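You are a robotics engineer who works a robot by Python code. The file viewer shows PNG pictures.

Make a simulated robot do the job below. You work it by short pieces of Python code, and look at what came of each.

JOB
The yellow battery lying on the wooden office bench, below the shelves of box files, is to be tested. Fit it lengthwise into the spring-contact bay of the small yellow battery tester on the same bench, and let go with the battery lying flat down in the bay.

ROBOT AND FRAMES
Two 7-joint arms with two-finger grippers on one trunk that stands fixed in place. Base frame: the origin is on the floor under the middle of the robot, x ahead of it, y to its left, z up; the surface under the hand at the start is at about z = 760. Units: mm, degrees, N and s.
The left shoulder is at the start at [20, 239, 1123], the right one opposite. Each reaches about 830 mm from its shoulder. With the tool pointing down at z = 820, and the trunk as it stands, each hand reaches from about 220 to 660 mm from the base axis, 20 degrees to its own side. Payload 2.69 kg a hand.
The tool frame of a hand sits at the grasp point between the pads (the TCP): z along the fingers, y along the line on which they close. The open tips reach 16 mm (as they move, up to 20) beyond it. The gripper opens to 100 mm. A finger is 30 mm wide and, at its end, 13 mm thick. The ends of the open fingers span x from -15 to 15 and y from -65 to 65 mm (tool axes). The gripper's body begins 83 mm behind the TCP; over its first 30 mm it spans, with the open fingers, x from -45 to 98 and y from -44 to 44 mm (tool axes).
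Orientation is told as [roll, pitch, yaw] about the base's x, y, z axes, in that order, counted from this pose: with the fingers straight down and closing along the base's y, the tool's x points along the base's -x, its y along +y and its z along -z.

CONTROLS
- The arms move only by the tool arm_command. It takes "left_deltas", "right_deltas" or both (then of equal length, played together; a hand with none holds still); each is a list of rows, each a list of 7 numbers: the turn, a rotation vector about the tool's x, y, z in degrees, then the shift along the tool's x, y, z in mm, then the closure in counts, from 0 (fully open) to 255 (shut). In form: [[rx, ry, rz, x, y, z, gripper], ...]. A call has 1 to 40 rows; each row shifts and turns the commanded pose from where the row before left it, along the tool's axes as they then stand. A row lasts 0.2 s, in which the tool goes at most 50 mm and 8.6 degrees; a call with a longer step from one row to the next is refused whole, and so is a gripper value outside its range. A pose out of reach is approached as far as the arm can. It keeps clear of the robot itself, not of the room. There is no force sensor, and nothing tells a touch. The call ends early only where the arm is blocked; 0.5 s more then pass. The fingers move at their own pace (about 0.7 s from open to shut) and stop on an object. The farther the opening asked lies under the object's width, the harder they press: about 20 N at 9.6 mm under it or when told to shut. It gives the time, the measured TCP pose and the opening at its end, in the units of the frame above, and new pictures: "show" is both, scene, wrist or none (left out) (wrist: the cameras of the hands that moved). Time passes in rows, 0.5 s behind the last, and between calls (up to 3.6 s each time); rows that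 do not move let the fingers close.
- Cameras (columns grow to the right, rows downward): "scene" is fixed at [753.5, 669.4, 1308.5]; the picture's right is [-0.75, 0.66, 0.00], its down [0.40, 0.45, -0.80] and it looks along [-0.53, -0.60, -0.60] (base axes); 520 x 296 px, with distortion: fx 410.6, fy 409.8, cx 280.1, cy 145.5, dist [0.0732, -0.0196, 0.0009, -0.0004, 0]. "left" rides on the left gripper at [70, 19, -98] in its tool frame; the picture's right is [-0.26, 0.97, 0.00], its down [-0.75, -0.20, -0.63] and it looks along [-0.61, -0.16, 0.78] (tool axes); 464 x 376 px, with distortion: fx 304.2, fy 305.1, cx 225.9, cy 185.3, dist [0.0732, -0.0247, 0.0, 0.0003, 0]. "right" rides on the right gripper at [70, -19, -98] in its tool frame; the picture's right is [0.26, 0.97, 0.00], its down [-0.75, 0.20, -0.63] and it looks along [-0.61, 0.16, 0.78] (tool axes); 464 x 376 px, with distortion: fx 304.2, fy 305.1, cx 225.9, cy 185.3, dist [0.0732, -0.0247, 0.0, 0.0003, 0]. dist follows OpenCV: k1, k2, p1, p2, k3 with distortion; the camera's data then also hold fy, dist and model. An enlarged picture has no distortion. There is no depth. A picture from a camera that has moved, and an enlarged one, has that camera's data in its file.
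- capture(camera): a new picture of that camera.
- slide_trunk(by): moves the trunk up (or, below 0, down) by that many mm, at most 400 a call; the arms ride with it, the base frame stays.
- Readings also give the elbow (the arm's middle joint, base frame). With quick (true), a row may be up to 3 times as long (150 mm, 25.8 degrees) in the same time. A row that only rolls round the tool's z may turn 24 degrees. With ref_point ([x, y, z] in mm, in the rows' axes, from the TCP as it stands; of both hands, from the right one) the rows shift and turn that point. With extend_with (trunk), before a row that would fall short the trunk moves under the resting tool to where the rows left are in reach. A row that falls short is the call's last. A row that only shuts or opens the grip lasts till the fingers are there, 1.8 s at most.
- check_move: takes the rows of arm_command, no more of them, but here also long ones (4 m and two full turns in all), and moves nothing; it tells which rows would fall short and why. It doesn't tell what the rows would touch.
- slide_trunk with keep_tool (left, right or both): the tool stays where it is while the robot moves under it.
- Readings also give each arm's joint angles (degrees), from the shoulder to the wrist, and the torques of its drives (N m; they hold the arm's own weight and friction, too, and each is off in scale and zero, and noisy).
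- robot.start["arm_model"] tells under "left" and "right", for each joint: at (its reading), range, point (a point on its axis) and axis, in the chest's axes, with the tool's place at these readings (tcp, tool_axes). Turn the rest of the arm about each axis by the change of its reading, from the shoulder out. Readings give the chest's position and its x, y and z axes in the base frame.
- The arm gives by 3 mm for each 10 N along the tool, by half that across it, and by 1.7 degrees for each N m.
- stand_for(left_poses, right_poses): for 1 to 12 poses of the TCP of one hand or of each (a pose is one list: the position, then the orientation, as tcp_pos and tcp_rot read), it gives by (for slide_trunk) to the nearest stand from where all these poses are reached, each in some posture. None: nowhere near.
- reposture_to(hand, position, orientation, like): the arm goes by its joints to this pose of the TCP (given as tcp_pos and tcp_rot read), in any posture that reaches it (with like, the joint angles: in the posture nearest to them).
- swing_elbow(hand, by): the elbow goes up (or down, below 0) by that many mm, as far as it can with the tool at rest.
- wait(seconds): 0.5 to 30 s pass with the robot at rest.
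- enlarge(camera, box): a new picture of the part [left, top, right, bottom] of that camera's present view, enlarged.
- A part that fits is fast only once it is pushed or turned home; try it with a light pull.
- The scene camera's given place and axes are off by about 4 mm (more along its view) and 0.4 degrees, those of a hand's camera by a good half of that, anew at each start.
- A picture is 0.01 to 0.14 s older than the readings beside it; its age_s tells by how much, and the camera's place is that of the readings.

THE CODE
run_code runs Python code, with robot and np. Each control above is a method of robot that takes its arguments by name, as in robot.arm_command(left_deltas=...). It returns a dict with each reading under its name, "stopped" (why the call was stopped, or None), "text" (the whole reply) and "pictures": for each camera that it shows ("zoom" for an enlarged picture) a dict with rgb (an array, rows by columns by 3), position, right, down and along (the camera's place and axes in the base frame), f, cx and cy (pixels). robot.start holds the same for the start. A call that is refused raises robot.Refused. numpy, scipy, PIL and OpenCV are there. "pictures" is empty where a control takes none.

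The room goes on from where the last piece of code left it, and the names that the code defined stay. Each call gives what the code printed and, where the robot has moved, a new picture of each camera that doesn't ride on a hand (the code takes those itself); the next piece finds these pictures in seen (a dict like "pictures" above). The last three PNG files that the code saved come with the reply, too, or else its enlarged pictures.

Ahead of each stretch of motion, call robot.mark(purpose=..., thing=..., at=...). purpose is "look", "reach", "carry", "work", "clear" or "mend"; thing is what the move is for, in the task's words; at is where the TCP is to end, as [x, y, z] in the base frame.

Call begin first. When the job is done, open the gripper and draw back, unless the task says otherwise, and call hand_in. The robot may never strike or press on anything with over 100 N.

Request:
begin()

```text
The code runs in /workdir/runs/start0.
time: 0.0
left_tcp_pos: [294.0, 393.2, 1024.1]
left_tcp_rot: [-0.3, 0.8, 0.0]
left_opening: 99.9
left_joint angles: [171.9, 4.1, -31.2, 129.4, 1.5, -41.6, -32.6]
left_joint torques: [10.79, -3.64, 0.79, -6.2, 0.18, 0.14, 0.03]
left_elbow: [87.3, 280.2, 1438.9]
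right_tcp_pos: [424.0, 79.3, 997.5]
right_tcp_rot: [-0.1, 0.1, 0.0]
right_opening: 99.9
right_joint angles: [111.8, -0.5, 78.9, 82.6, 112.3, 82.3, -100.5]
right_joint torques: [14.6, 3.56, 7.26, -3.03, 0.26, 0.0, 0.04]
right_elbow: [318.9, -206.5, 1236.3]
trunk travel left (down, up): [-350.0, 340.0]
chest position: [18.9, 0.7, 1122.8]
chest axes: [[0.9999, -0.0001, -0.0172], [0.0001, 1.0, -0.0001], [0.0172, 0.0001, 0.9999]]
at 0 s; pictures: scene
```

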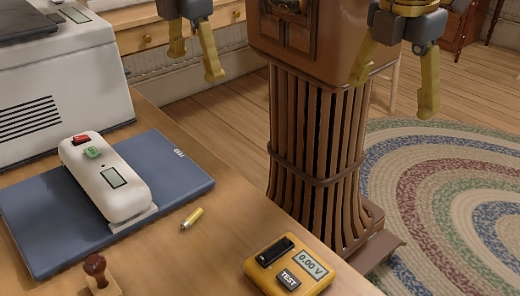

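```python
from PIL import Image
print(robot.start.keys())
print(robot.start['arm_model'])
def save(p,name,scale=1):
    im=Image.fromarray(p['rgb'])
    if scale!=1: im=im.resize((int(im.width*scale),int(im.height*scale)),Image.LANCZOS)
    im.save(name)
def info(p): return {k:v for k,v in p.items() if k!='rgb'}
L=robot.capture(camera='left'); R=robot.capture(camera='right')
print(L['text'])
L0=L['pictures']['left']; R0=R['pictures']['right']
print(info(L0),info(R0))
save(L0,'l.png',2); save(R0,'r.png',2)
z=robot.enlarge(camera='scene',box=[160,190,350,296]); Z0=z['pictures']['zoom']; print(info(Z0),Z0['rgb'].shape); save(Z0,'z.png')
```

```text
dict_keys(['stopped', 'text', 'time', 'left_tcp_pos', 'left_tcp_rot', 'left_opening', 'left_joint angles', 'left_joint torques', 'left_elbow', 'right_tcp_pos', 'right_tcp_rot', 'right_opening', 'right_joint angles', 'right_joint torques', 'right_elbow', 'trunk travel left (down, up)', 'chest position', 'chest axes', 'pictures', 'arm_model'])
{'left': {'at': [171.91, 4.06, -31.21, 129.37, 1.53, -41.55, -32.59], 'range': [[-66.0, 170.0], [-23.0, 147.0], [-147.0, 147.0], [2.0, 144.0], [-164.0, 164.0], [-115.0, 115.0], [-172.0, 172.0]], 'point': [[0.6, 169.7, 0.4], [0.6, 238.7, 0.5], [12.6, 245.6, 96.2], [65.4, 276.8, 315.4], [138.7, 321.9, 265.1], [255.0, 393.7, 115.8], [256.1, 393.5, 60.8]], 'axis': [[0.0, -1.0, -0.0001], [-0.9923, 0.0, 0.1237], [-0.1234, -0.0707, -0.9898], [-0.5217, 0.8531, 0.0041], [-0.5743, -0.3547, 0.7378], [0.5383, -0.8426, 0.0139], [-0.0207, 0.0033, 0.9998]], 'slides': [False, False, False, False, False, False, False], 'tcp': [259.2, 393.0, -89.2], 'tool_axes': [[-0.9998, 0.0001, -0.0207], [0.0002, 1.0, -0.0033], [0.0207, -0.0033, -0.9998]]}, 'right': {'at': [111.75, -0.48, 78.93, 82.59, 112.29, 82.29, -100.5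], 'range': [[-66.0, 170.0], [-23.0, 147.0], [-147.0, 147.0], [2.0, 144.0], [-164.0, 164.0], [-115.0, 115.0], [-172.0, 172.0]], 'point': [[0.6, -169.9, 0.4], [0.6, -238.9, 0.4], [89.8, -238.1, 37.8], [299.9, -207.1, 119.7], [344.3, -117.9, 119.5], [381.8, 79.3, 93.4], [383.6, 79.2, 38.4]], 'axis': [[0.0, -1.0, -0.0001], [0.3866, 0.0001, -0.9223], [0.9222, 0.0084, 0.3866], [-0.3809, 0.192, 0.9045], [0.185, 0.9742, -0.1289], [-0.9827, 0.1823, -0.0331], [0.0335, -0.001, -0.9994]], 'slides': [False, False, False, False, False, False, False], 'tcp': [388.6, 79.1, -111.5], 'tool_axes': [[-0.9994, 0.0001, -0.0335], [0.0001, 1.0, -0.001], [0.0335, -0.001, -0.9994]]}}
taken
{'position': array([ 226.1,  412.1, 1123.7]), 'right': array([ 0.2575,  0.9662, -0.007 ]), 'down': array([ 0.7599, -0.198 ,  0.6192]), 'along': array([ 0.597 , -0.1647, -0.7852]), 'f': 304.2, 'cx': 225.9, 'cy': 185.3, 'fy': 305.1, 'dist': array([ 0.0732, -0.0247,  0.    ,  0.0003,  0.    ]), 'model': 'radial', 'age_s': 0.028} {'position': array([ 352.1,   61.3, 1096.6]), 'right': array([-2.572e-01,  9.663e-01, -4.000e-04]), 'down': array([0.7509, 0.2001, 0.6293]), 'along': array([ 0.6082,  0.1616, -0.7771]), 'f': 304.2, 'cx': 225.9, 'cy': 185.3, 'fy': 305.1, 'dist': array([ 0.0732, -0.0247,  0.    ,  0.0003,  0.    ]), 'model': 'radial', 'age_s': 0.034}
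{'position': array([ 753.5,  669.4, 1308.5]), 'right': array([-0.7472,  0.6646,  0.    ]), 'down': array([ 0.3975,  0.4469, -0.8014]), 'along': array([-0.5326, -0.5988, -0.5981]), 'f': 1130.4, 'cx': 328.0, 'cy': -118.7, 'age_s': 0.097} (295, 520, 3)
at 0 s; pictures: l.png, r.png, z.png
```

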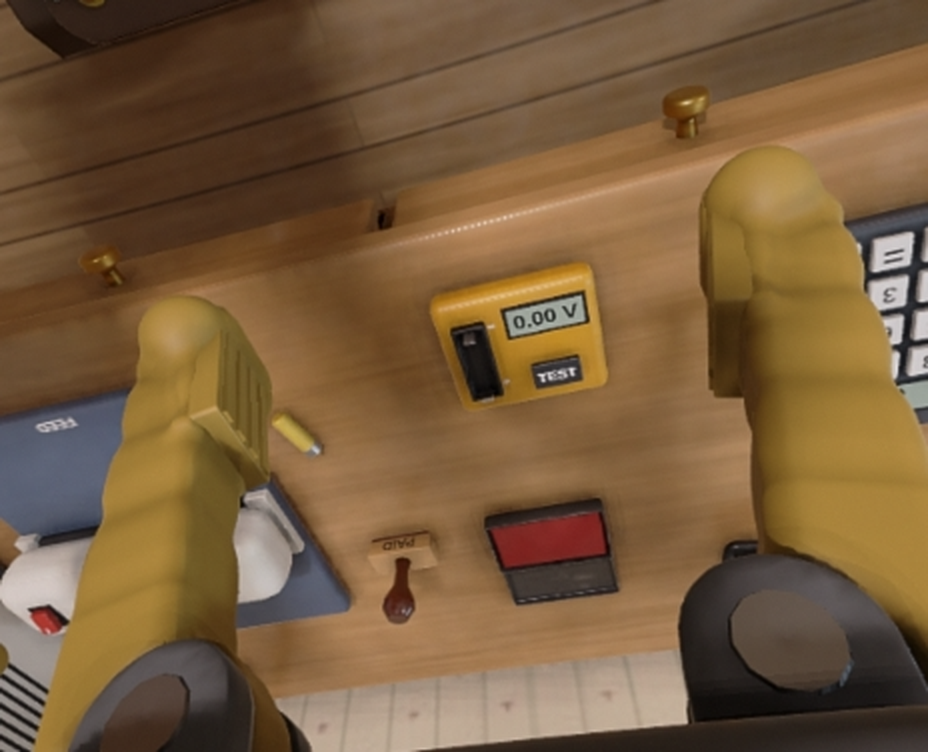

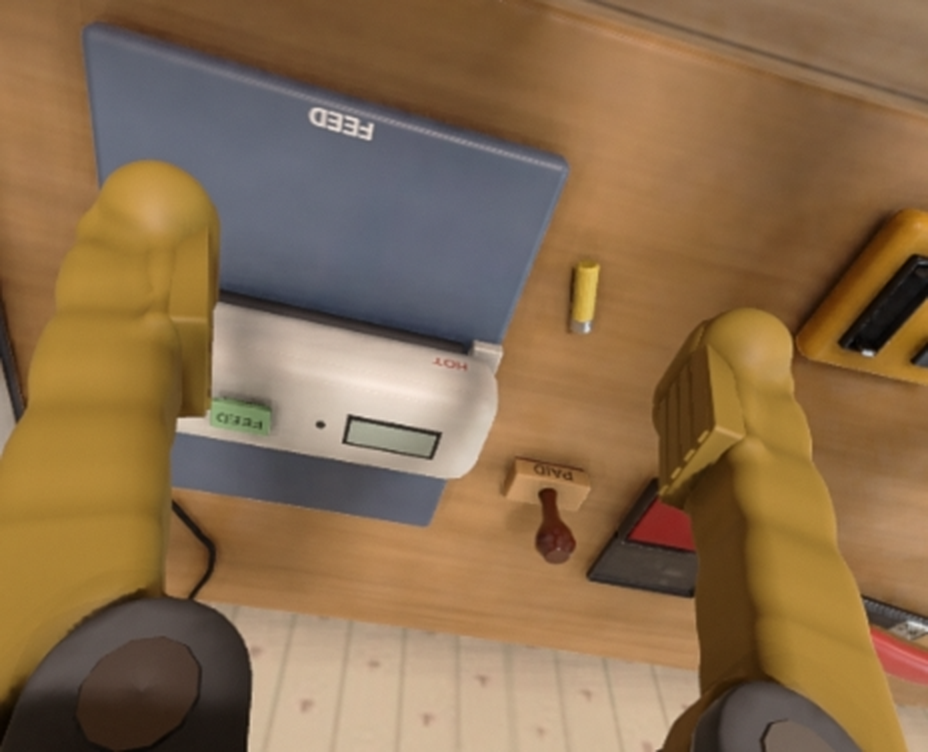

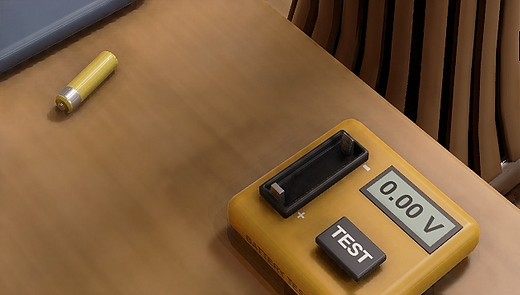

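```python
def zoom(cam,box,name=None,scale=2):
    z=robot.enlarge(camera=cam,box=box)['pictures']['zoom']
    if name: save(z,name,scale)
    print(name,z['rgb'].shape,info(z))
    return z
ZS_bay=zoom('scene',[245,228,305,272],'a.png')
ZL_bay=zoom('left',[210,150,272,210],'b.png')
ZR_bay=zoom('right',[400,118,464,186],'c.png')
```

```text
a.png (295, 520, 3) {'position': array([ 753.5,  669.4, 1308.5]), 'right': array([-0.7472,  0.6646,  0.    ]), 'down': array([ 0.3975,  0.4469, -0.8014]), 'along': array([-0.5326, -0.5988, -0.5981]), 'f': 2792.8, 'cx': 294.4, 'cy': -560.3, 'age_s': 0.097}
b.png (380, 464, 3) {'position': array([ 226.1,  412.1, 1123.7]), 'right': array([ 0.2575,  0.9662, -0.007 ]), 'down': array([ 0.7599, -0.198 ,  0.6192]), 'along': array([ 0.597 , -0.1647, -0.7852]), 'f': 1934.5, 'cx': 136.2, 'cy': 223.6, 'age_s': 0.028}
c.png (380, 464, 3) {'position': array([ 352.1,   61.3, 1096.6]), 'right': array([-2.572e-01,  9.663e-01, -4.000e-04]), 'down': array([0.7509, 0.2001, 0.6293]), 'along': array([ 0.6082,  0.1616, -0.7771]), 'f': 1746.0, 'cx': -869.9, 'cy': 376.4, 'age_s': 0.034}
at 0 s; pictures: a.png, b.png, c.png
```

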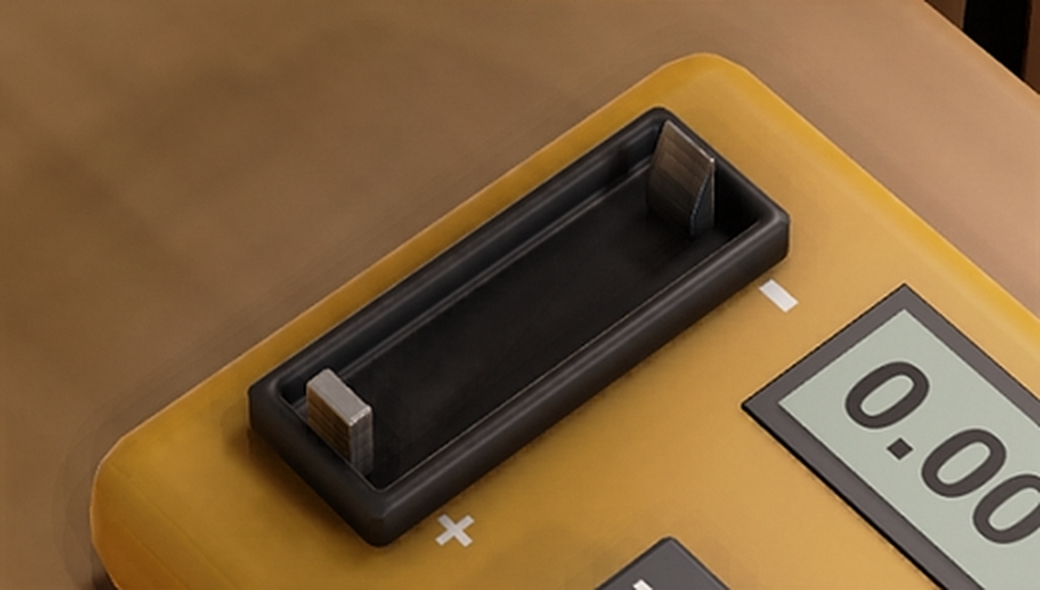

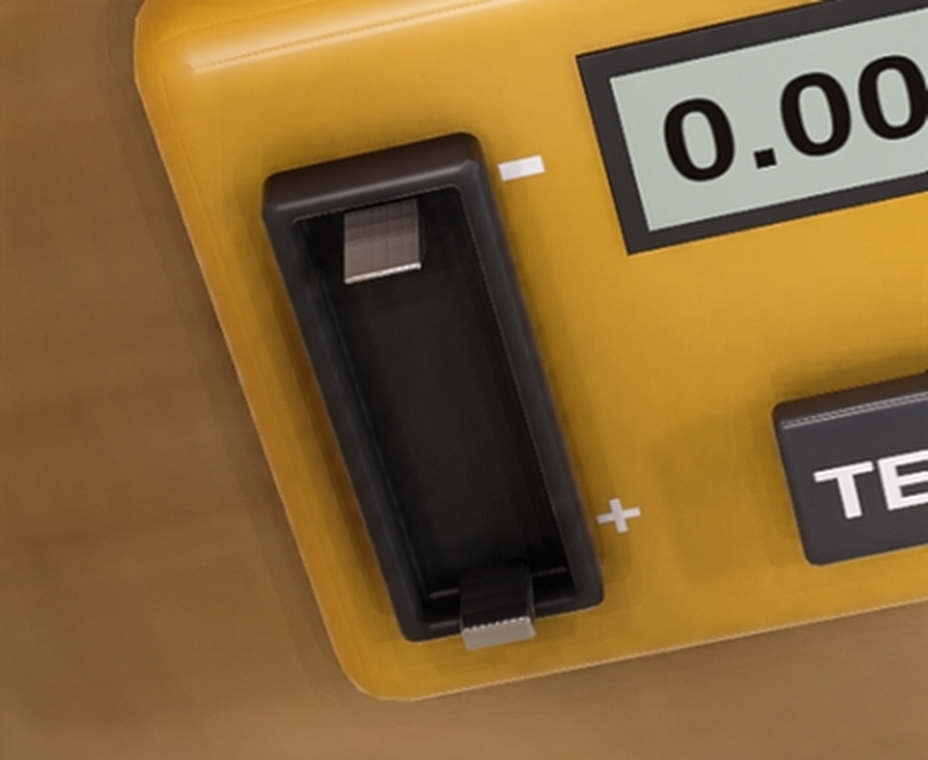

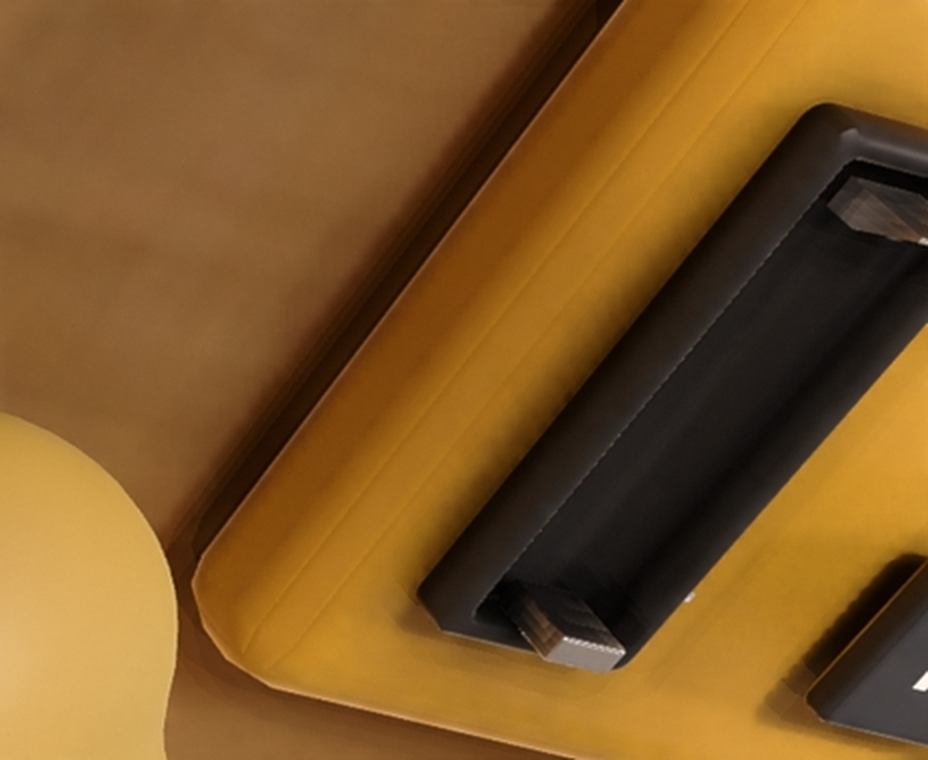

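```python
ZS_bat=zoom('scene',[162,198,222,240],'a.png')
ZL_bat=zoom('left',[120,190,180,245],'b.png')
ZR_bat=zoom('right',[262,120,324,178],'c.png')
```

```text
a.png (295, 520, 3) {'position': array([ 753.5,  669.4, 1308.5]), 'right': array([-0.7472,  0.6646,  0.    ]), 'down': array([ 0.3975,  0.4469, -0.8014]), 'along': array([-0.5326, -0.5988, -0.5981]), 'f': 2894.1, 'cx': 876.7, 'cy': -368.0, 'age_s': 0.097}
b.png (380, 464, 3) {'position': array([ 226.1,  412.1, 1123.7]), 'right': array([ 0.2575,  0.9662, -0.007 ]), 'down': array([ 0.7599, -0.198 ,  0.6192]), 'along': array([ 0.597 , -0.1647, -0.7852]), 'f': 2117.4, 'cx': 756.7, 'cy': -32.6, 'age_s': 0.028}
c.png (380, 464, 3) {'position': array([ 352.1,   61.3, 1096.6]), 'right': array([-2.572e-01,  9.663e-01, -4.000e-04]), 'down': array([0.7509, 0.2001, 0.6293]), 'along': array([ 0.6082,  0.1616, -0.7771]), 'f': 2010.5, 'cx': -208.6, 'cy': 428.1, 'age_s': 0.034}
at 0 s; pictures: a.png, b.png, c.png
```

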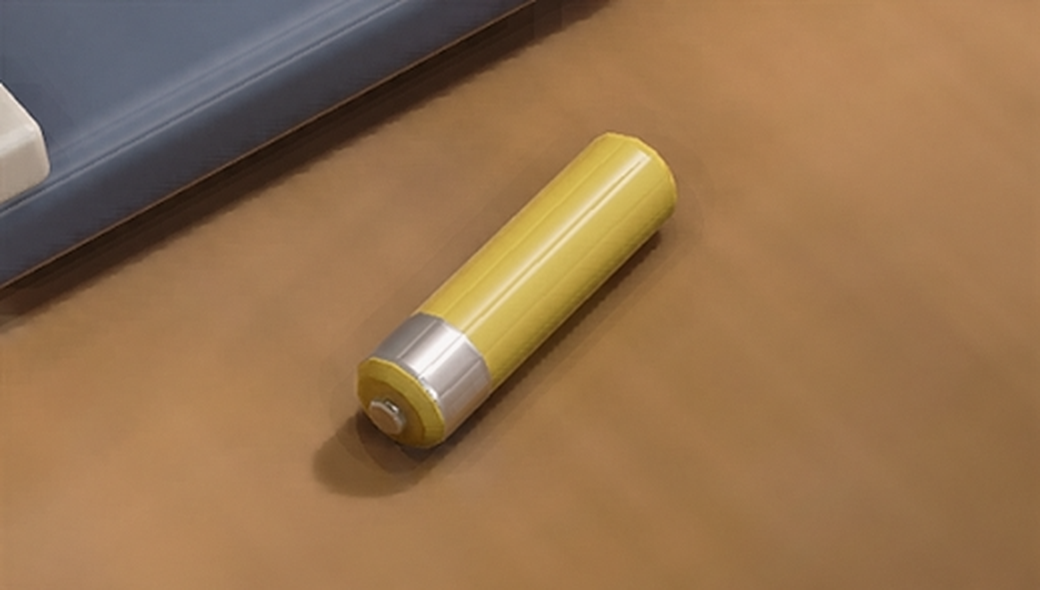

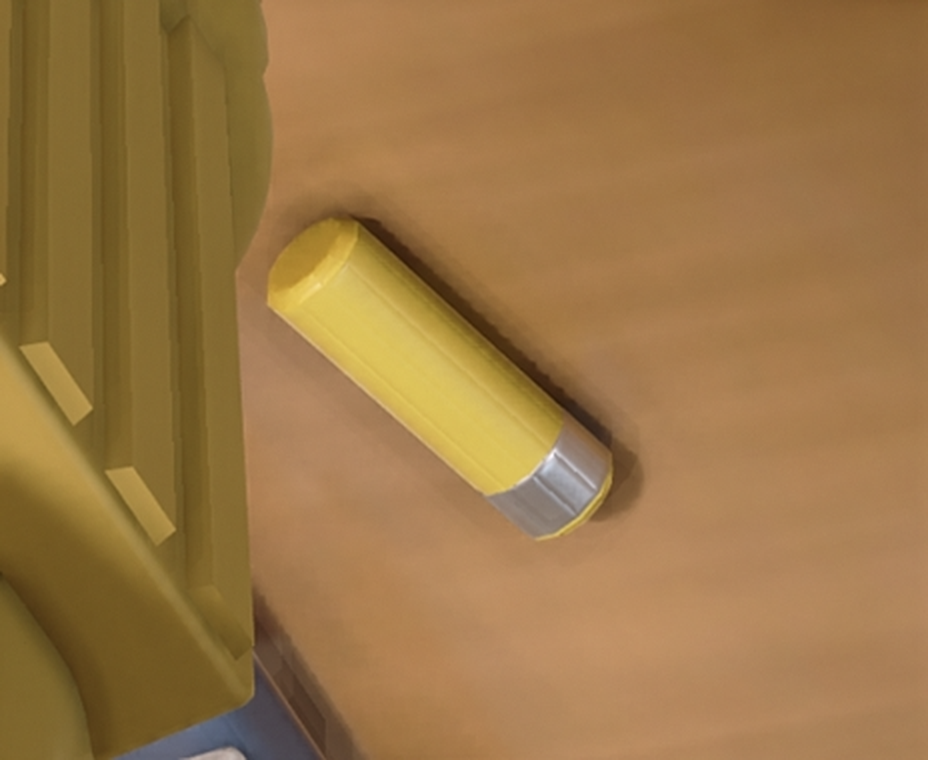

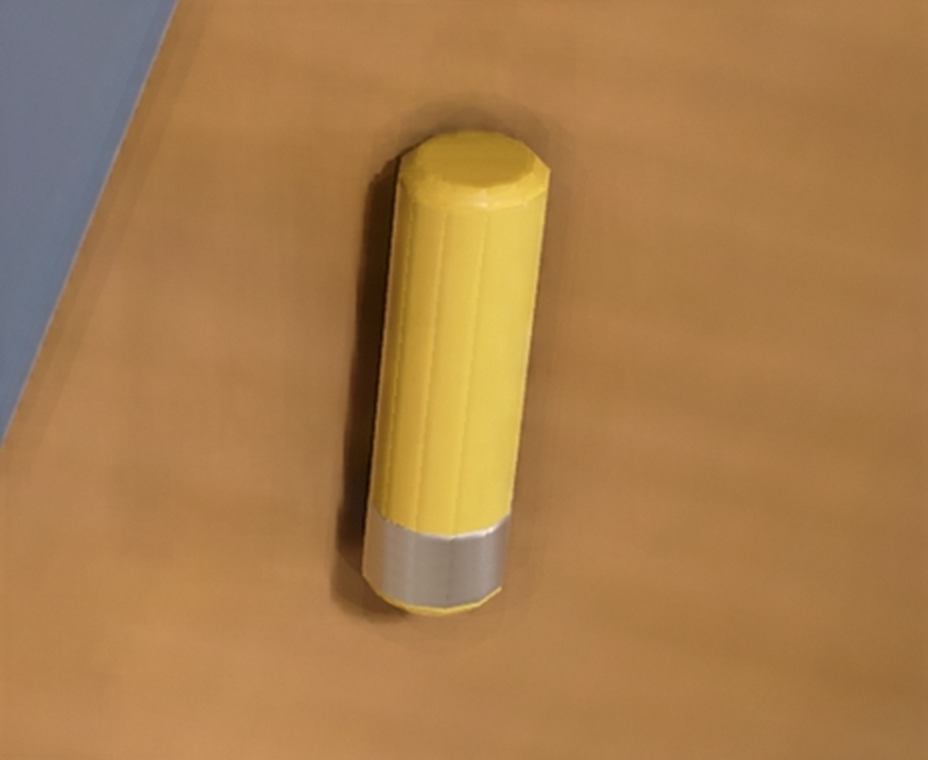

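```python
import cv2
np.set_printoptions(precision=2,suppress=True)
def ray(p,U,V,s=2):
    u=(U+0.5)/s-0.5; v=(V+0.5)/s-0.5
    if 'dist' in p:
        K=np.array([[p['f'],0,p['cx']],[0,p['fy'],p['cy']],[0,0,1]])
        x,y=cv2.undistortPoints(np.array([[[u,v]]],float),K,np.array(p['dist'])).ravel()
    else:
        x=(u-p['cx'])/p['f']; y=(v-p['cy'])/p['f']
    d=p['along']+x*p['right']+y*p['down']
    return np.array(p['position'],float),d/np.linalg.norm(d)
def tri(*obs):
    A=np.zeros((3,3));b=np.zeros(3);rs=[ray(*o) for o in obs]
    for o,d in rs:
        M=np.eye(3)-np.outer(d,d);A+=M;b+=M@o
    X=np.linalg.solve(A,b)
    return X,np.array([np.linalg.norm(np.cross(X-o,d)) for o,d in rs])
def onz(p,U,V,z,s=2):
    o,d=ray(p,U,V,s); return o+d*(z-o[2])/d[2]
def proj(p,X,s=2):
    q=np.atleast_2d(X)-p['position']; x=q@p['right']/(q@p['along']); y=q@p['down']/(q@p['along'])
    fy=p['f']
    if 'dist' in p:
        r2=x*x+y*y;k=1+p['dist'][0]*r2+p['dist'][1]*r2*r2;x=x*k;y=y*k;fy=p['fy']
    return np.stack([(x*p['f']+p['cx']+.5)*s-.5,(y*fy+p['cy']+.5)*s-.5],-1)
S,Lb,Rb=ZS_bay,ZL_bay,ZR_bay
for n,o in dict(plus=[(S,454.5,530.5),(Lb,619,515)],minus=[(S,778,296),(Lb,521,167)],
 d1=[(S,905,284),(Lb,577,56)],d2=[(S,741,406),(Lb,627,254)],
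 p1=[(S,306,383),(Lb,467,649),(Rb,547,657)],p2=[(S,328,369),(Lb,462,627),(Rb,563,637)],p3=[(S,371,408),(Lb,532,617),(Rb,622,651)],p4=[(S,351,422),(Lb,535,636),(Rb,606,671)],
 m1=[(S,668,121),(Lb,346,281),(Rb,922,240)],m2=[(S,714,158),(Lb,420,266)],
 bm=[(ZL_bat,312,262),(ZR_bat,474,165)],
 ).items(): print(n,*tri(*o))
for z in (765,767,770):
  print(z,onz(ZS_bat,400,404,z),onz(ZS_bat,640,172,z),onz(ZL_bat,313,264,z),onz(ZL_bat,568,495,z),onz(ZR_bat,474,168,z),onz(ZR_bat,434,575,z))
```

```text
plus [504.48 372.39 786.37] [4.53 4.53]
minus [455.11 372.32 786.54] [4.25 4.25]
d1 [442.9  380.96 786.8 ] [4.22 4.22]
d2 [468.94 380.86 786.5 ] [4.22 4.22]
p1 [509.11 354.21 799.66] [5.17 4.18 1.53]
p2 [506.14 354.28 799.51] [5.1  4.36 1.36]
p3 [506.2  361.86 799.7 ] [5.17 4.47 1.1 ]
p4 [508.98 361.76 799.75] [5.13 4.32 1.26]
m1 [454.78 354.07 801.78] [4.78 3.97 1.32]
m2 [455.11 361.02 800.56] [4.3 4.3]
bm [511.06 189.72 763.61] [0.22 0.22]
765 [552.48 190.32 765.  ] [508.33 176.3  765.  ] [510.54 190.55 765.  ] [553.17 204.24 765.  ] [510.45 189.21 765.  ] [554.46 203.43 765.  ]
767 [553.22 192.08 767.  ] [509.23 178.12 767.  ] [508.96 191.79 767.  ] [551.35 205.4  767.  ] [509.5  188.44 767.  ] [553.24 202.57 767.  ]
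770 [554.33 194.73 770.  ] [510.58 180.84 770.  ] [506.58 193.64 770.  ] [548.61 207.14 770.  ] [508.07 187.28 770.  ] [551.41 201.29 770.  ]
at 0 s; pictures: none, as the robot has not moved
```

```python
ZS_lf=zoom('scene',[335,40,455,125],'a.png')
ZS_rf=zoom('scene',[150,20,245,90],'b.png')
ZL_f=zoom('left',[55,135,165,255],'c.png')
```

```text
a.png (295, 520, 3) {'position': array([ 753.5,  669.4, 1308.5]), 'right': array([-0.75,  0.66,  0.  ]), 'down': array([ 0.4 ,  0.45, -0.8 ]), 'along': array([-0.53, -0.6 , -0.6 ]), 'f': 1429.8, 'cx': -136.1, 'cy': 366.1, 'age_s': 0.097}
b.png (295, 520, 3) {'position': array([ 753.5,  669.4, 1308.5]), 'right': array([-0.75,  0.66,  0.  ]), 'down': array([ 0.4 ,  0.45, -0.8 ]), 'along': array([-0.53, -0.6 , -0.6 ]), 'f': 1737.8, 'cx': 606.7, 'cy': 528.6, 'age_s': 0.097}
c.png (380, 464, 3) {'position': array([ 226.1,  412.1, 1123.7]), 'right': array([ 0.26,  0.97, -0.01]), 'down': array([ 0.76, -0.2 ,  0.62]), 'along': array([ 0.6 , -0.16, -0.79]), 'f': 971.9, 'cx': 596.3, 'cy': 159.5, 'age_s': 0.028}
at 0 s; pictures: a.png, b.png, c.png
```

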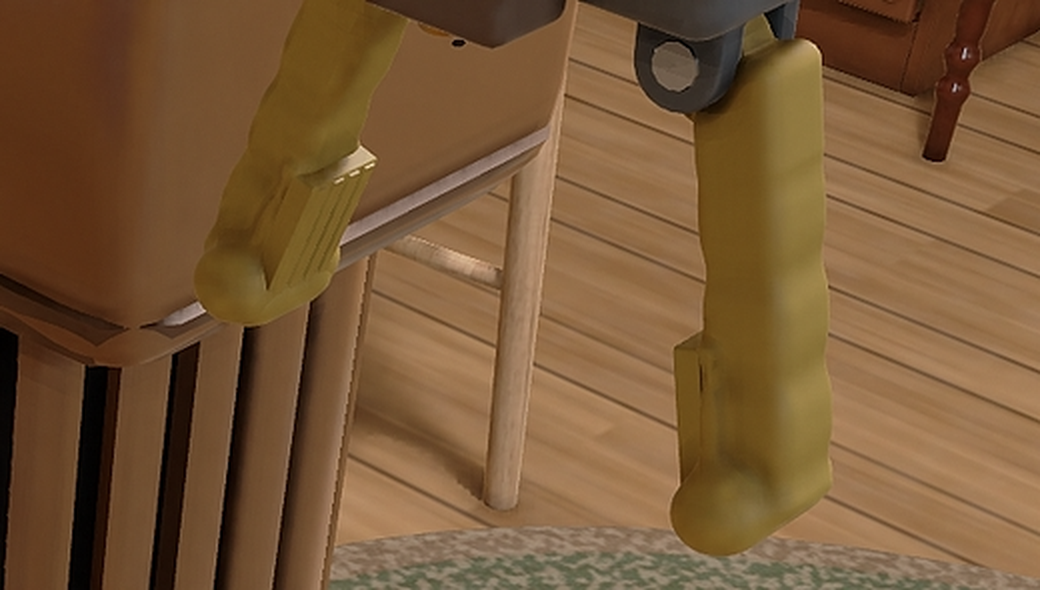

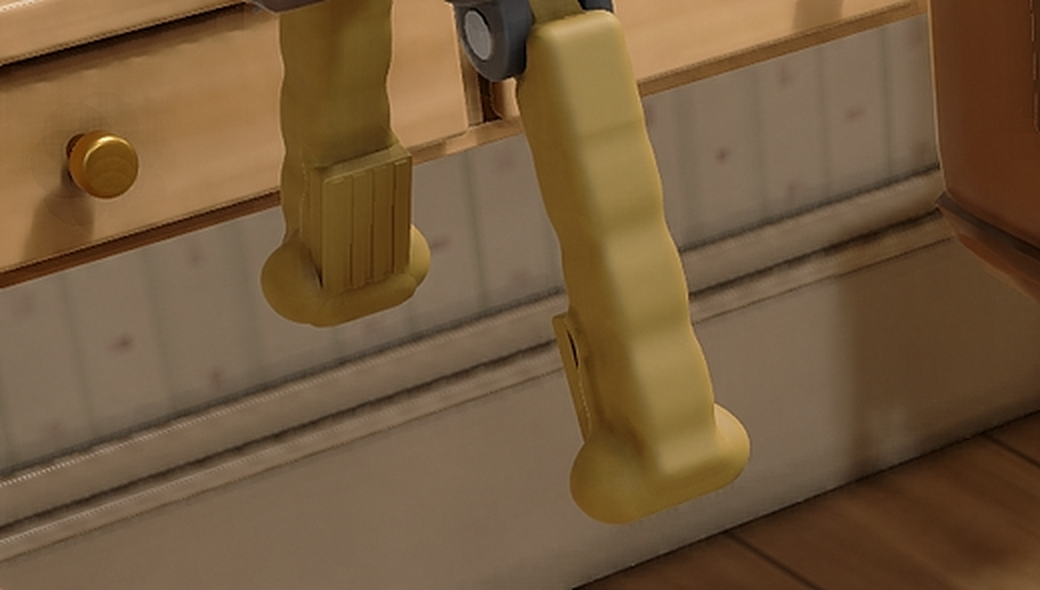

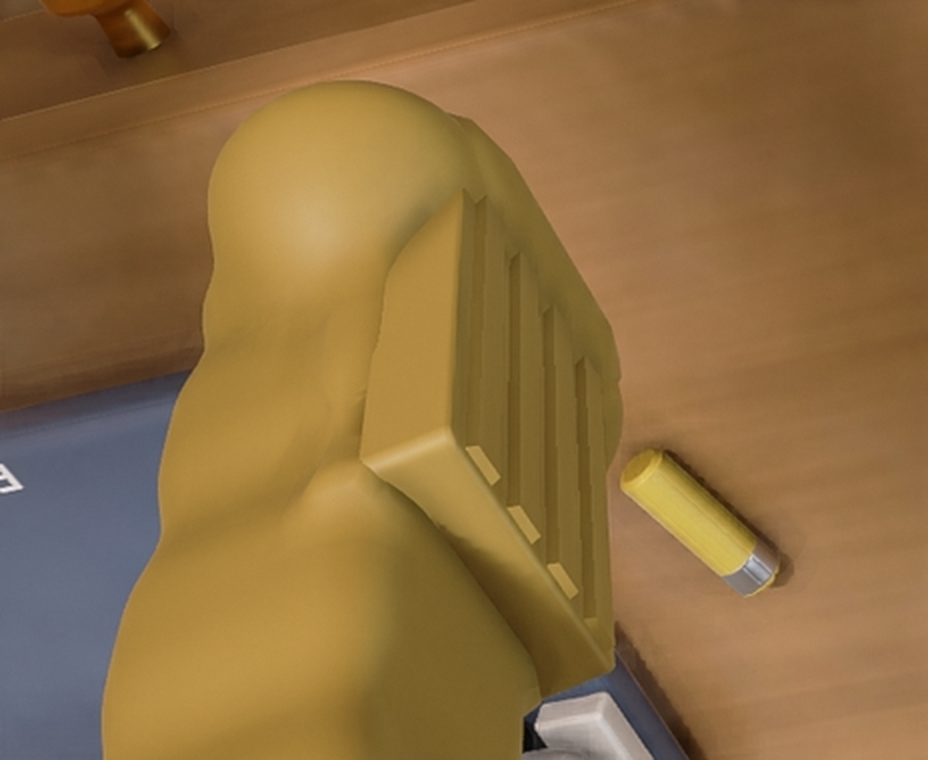

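```python
from scipy.spatial.transform import Rotation as Rot
R0m=np.diag([-1.,1,-1])
def toolR(rpy): return Rot.from_euler('xyz',rpy,degrees=True).as_matrix()@R0m
st=robot.start
Tl=toolR(st['left_tcp_rot']); pl=np.array(st['left_tcp_pos'])
Tr=toolR(st['right_tcp_rot']); pr=np.array(st['right_tcp_pos'])
def totool(p,T,t):
    q=dict(p); q['position']=T.T@(p['position']-t)
    for k in('right','down','along'): q[k]=T.T@p[k]
    return q
np.set_printoptions(precision=3,suppress=True)
q=totool(ZL_f,Tl,pl); print(info(q)); print(info(totool(R0,Tr,pr)))
def ony(p,U,V,y,s=2):
    o,d=ray(p,U,V,s); return o+d*(y-o[1])/d[1]
for uv in [(449,430),(466,190),(612,665),(600,375),(467,118),(610,322)]:
    print(uv,ony(q,*uv,-50))
# roll end sphere: circle fit
pts=[(209,200),(222,148),(260,103),(320,82),(380,85),(430,103)]
ds=np.array([ray(q,*u)[1] for u in pts]); c=np.linalg.lstsq(ds,np.ones(len(ds)),rcond=None)[0]; ang=np.arccos(1/np.linalg.norm(c)); c/=np.linalg.norm(c)
for r in (6,6.5,7,7.5): print(r,q['position']+c*r/np.sin(ang))
ZL_f2=zoom('left',[330,60,450,210],'a.png')
```

```text
{'position': array([ 69.284,  18.383, -98.74 ]), 'right': array([-0.258,  0.966, -0.002]), 'down': array([-0.751, -0.201, -0.629]), 'along': array([-0.608, -0.161,  0.778]), 'f': 971.9, 'cx': 596.3, 'cy': 159.5, 'age_s': 0.028}
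{'position': array([ 72.073, -18.173, -98.943]), 'right': array([ 0.257,  0.966, -0.001]), 'down': array([-0.75 ,  0.199, -0.631]), 'along': array([-0.61 ,  0.163,  0.776]), 'f': 304.2, 'cx': 225.9, 'cy': 185.3, 'fy': 305.1, 'dist': array([ 0.073, -0.025,  0.   ,  0.   ,  0.   ]), 'model': 'radial', 'age_s': 0.034}
(449, 430) [ -0.369 -50.     -5.046]
(466, 190) [  7.237 -50.     11.523]
(612, 665) [-24.347 -50.     -4.832]
(600, 375) [-12.38  -50.     13.978]
(467, 118) [ 10.033 -50.     16.455]
(610, 322) [-11.369 -50.     19.193]
6 [ 28.02  -33.265 -24.594]
6.5 [ 24.581 -37.569 -18.415]
7 [ 21.142 -41.873 -12.237]
7.5 [ 17.703 -46.177  -6.058]
a.png (380, 464, 3) {'position': array([ 226.1,  412.1, 1123.7]), 'right': array([ 0.258,  0.966, -0.007]), 'down': array([ 0.76 , -0.198,  0.619]), 'along': array([ 0.597, -0.165, -0.785]), 'f': 786.3, 'cx': -136.8, 'cy': 316.9, 'age_s': 0.028}
at 0 s; pictures: a.png
```

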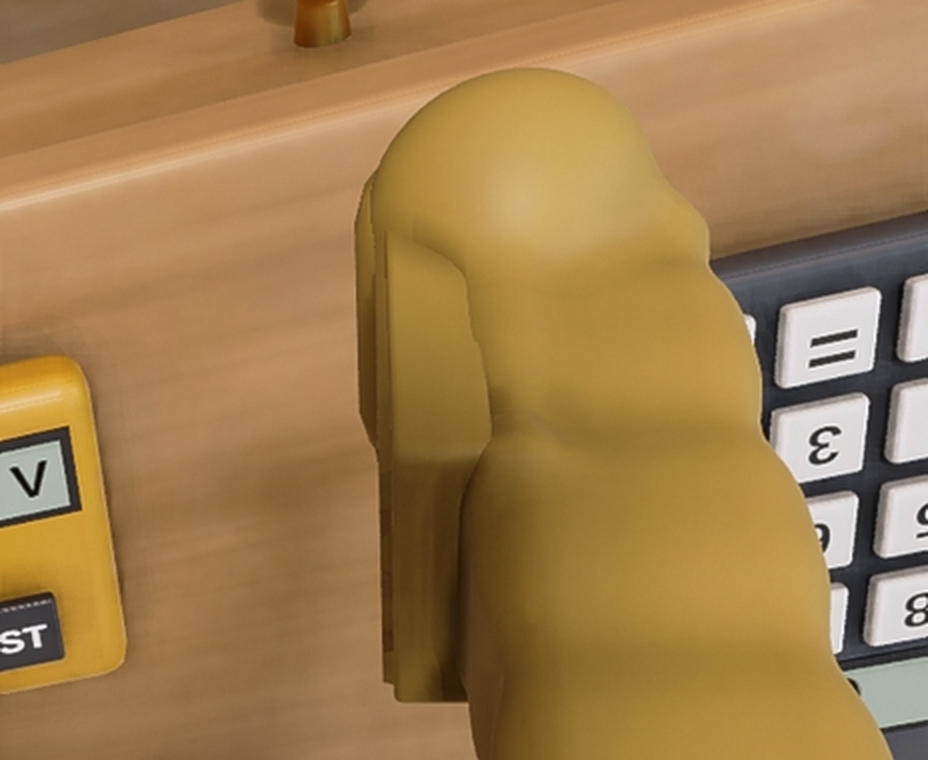

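```python
ZS_lam=zoom('scene',[70,130,160,200],'a.png')
ZR_lam=zoom('right',[150,165,250,240],'b.png')
ZR_feed=zoom('right',[140,35,200,85],'c.png')
```

```text
a.png (295, 520, 3) {'position': array([ 753.5,  669.4, 1308.5]), 'right': array([-0.747,  0.665,  0.   ]), 'down': array([ 0.398,  0.447, -0.801]), 'along': array([-0.533, -0.599, -0.598]), 'f': 1742.1, 'cx': 950.7, 'cy': 65.5, 'age_s': 0.097}
b.png (380, 464, 3) {'position': array([ 352.1,   61.3, 1096.6]), 'right': array([-0.257,  0.966, -0.   ]), 'down': array([0.751, 0.2  , 0.629]), 'along': array([ 0.608,  0.162, -0.777]), 'f': 1416.5, 'cx': 351.9, 'cy': 110.6, 'age_s': 0.034}
c.png (380, 464, 3) {'position': array([ 352.1,   61.3, 1096.6]), 'right': array([-0.257,  0.966, -0.   ]), 'down': array([0.751, 0.2  , 0.629]), 'along': array([ 0.608,  0.162, -0.777]), 'f': 2373.3, 'cx': 662.5, 'cy': 1150.6, 'age_s': 0.034}
at 0 s; pictures: a.png, b.png, c.png
```

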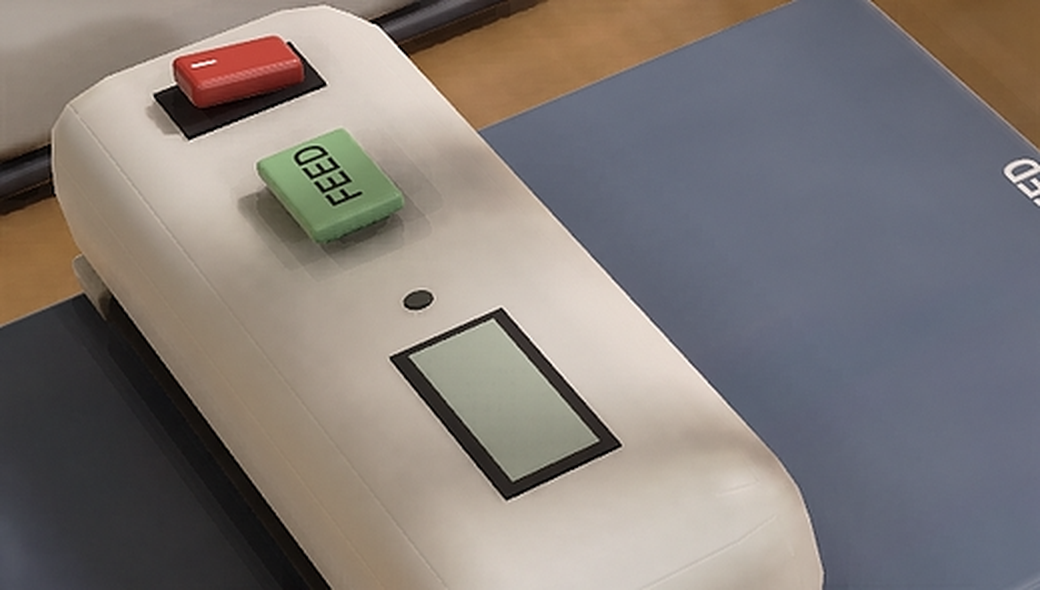

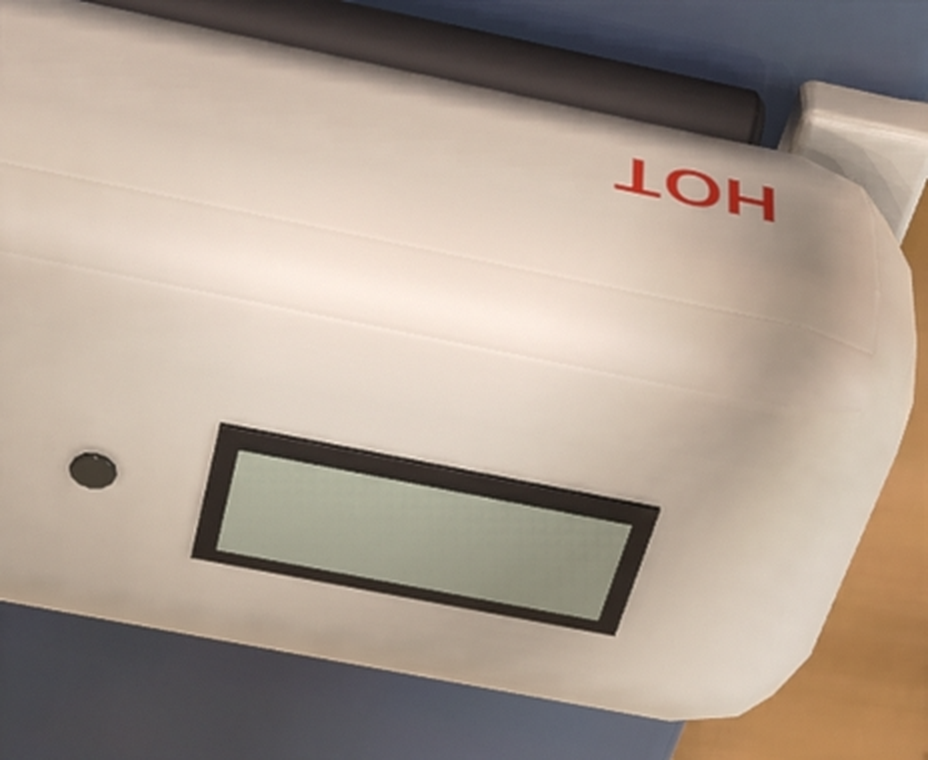

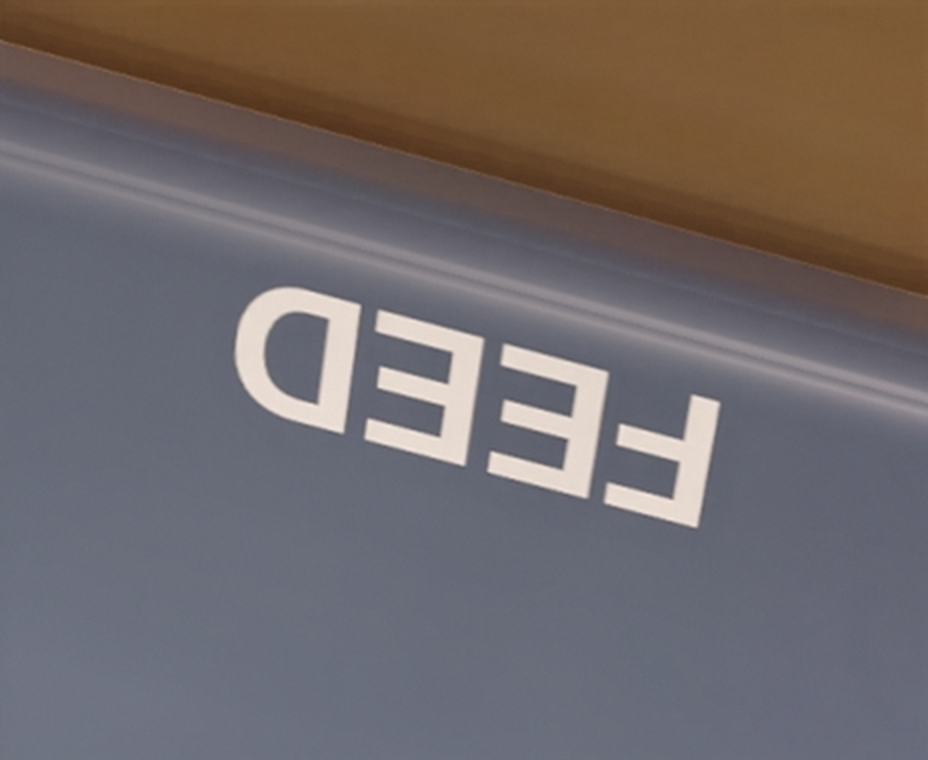

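```python
ZS_feed=zoom('scene',[150,132,210,172],'a.png')
ZL_feed=zoom('left',[0,185,60,240],'b.png')
ZS_t=zoom('scene',[238,226,342,296],'c.png')
```

```text
a.png (295, 520, 3) {'position': array([ 753.5,  669.4, 1308.5]), 'right': array([-0.747,  0.665,  0.   ]), 'down': array([ 0.398,  0.447, -0.801]), 'along': array([-0.533, -0.599, -0.598]), 'f': 3034.9, 'cx': 995.7, 'cy': 99.8, 'age_s': 0.097}
b.png (380, 464, 3) {'position': array([ 226.1,  412.1, 1123.7]), 'right': array([ 0.258,  0.966, -0.007]), 'down': array([ 0.76 , -0.198,  0.619]), 'along': array([ 0.597, -0.165, -0.785]), 'f': 2152.4, 'cx': 1582.4, 'cy': 2.2, 'age_s': 0.028}
c.png (295, 520, 3) {'position': array([ 753.5,  669.4, 1308.5]), 'right': array([-0.747,  0.665,  0.   ]), 'down': array([ 0.398,  0.447, -0.801]), 'along': array([-0.533, -0.599, -0.598]), 'f': 1757.0, 'cx': 217.6, 'cy': -343.5, 'age_s': 0.097}
at 0 s; pictures: a.png, b.png, c.png
```

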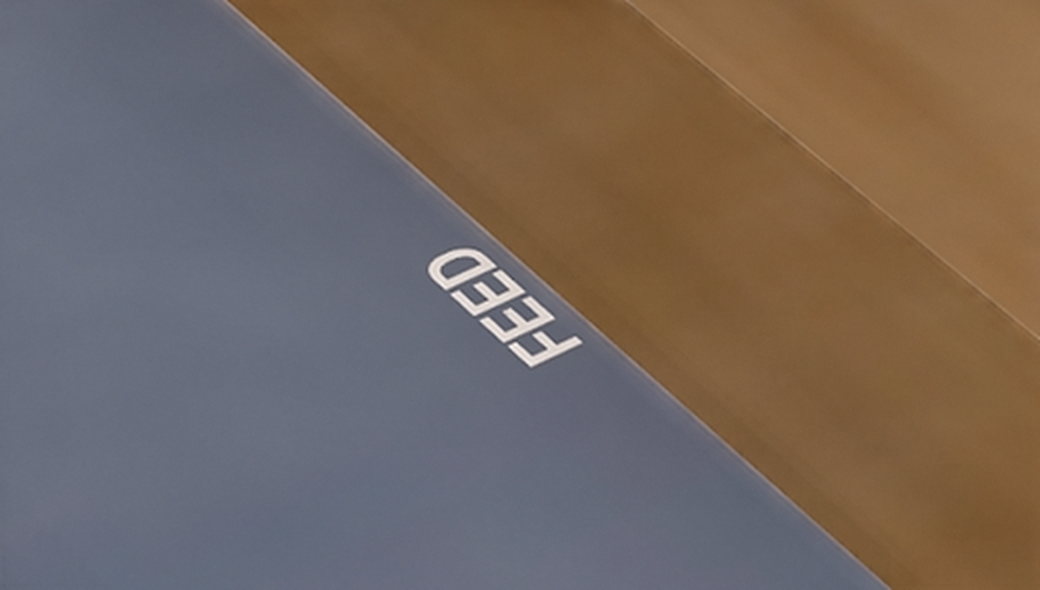

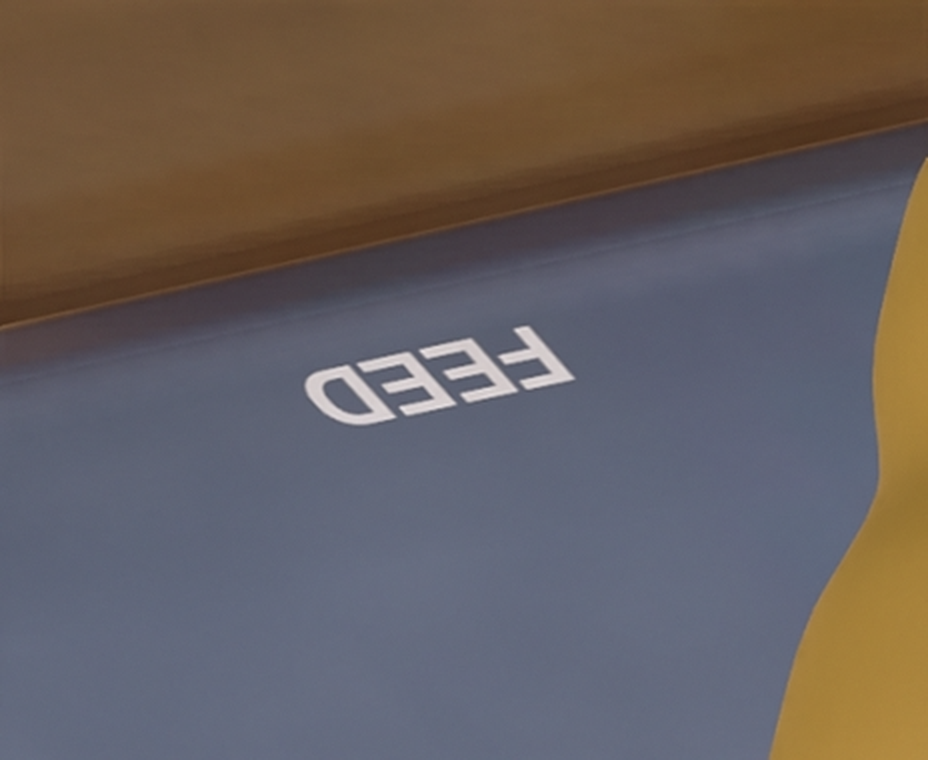

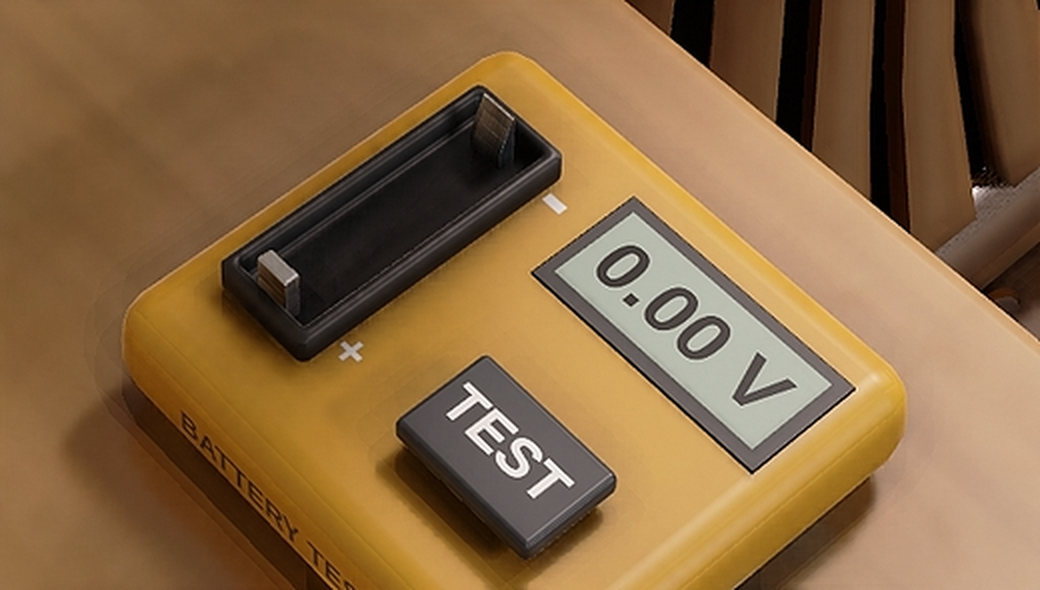

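```python
ZL_t=zoom('left',[208,125,312,210],'a.png')
def bright(p,name,g=0.5,scale=2):
    q=dict(p); q['rgb']=(255*(p['rgb']/255.)**g).astype(np.uint8); save(q,name,scale)
bright(ZS_bay,'b.png'); bright(ZL_bay,'c.png')
```

```text
a.png (380, 464, 3) {'position': array([ 226.1,  412.1, 1123.7]), 'right': array([ 0.258,  0.966, -0.007]), 'down': array([ 0.76 , -0.198,  0.619]), 'along': array([ 0.597, -0.165, -0.785]), 'f': 1363.5, 'cx': 80.2, 'cy': 269.2, 'age_s': 0.028}
at 0 s; pictures: a.png, b.png, c.png
```

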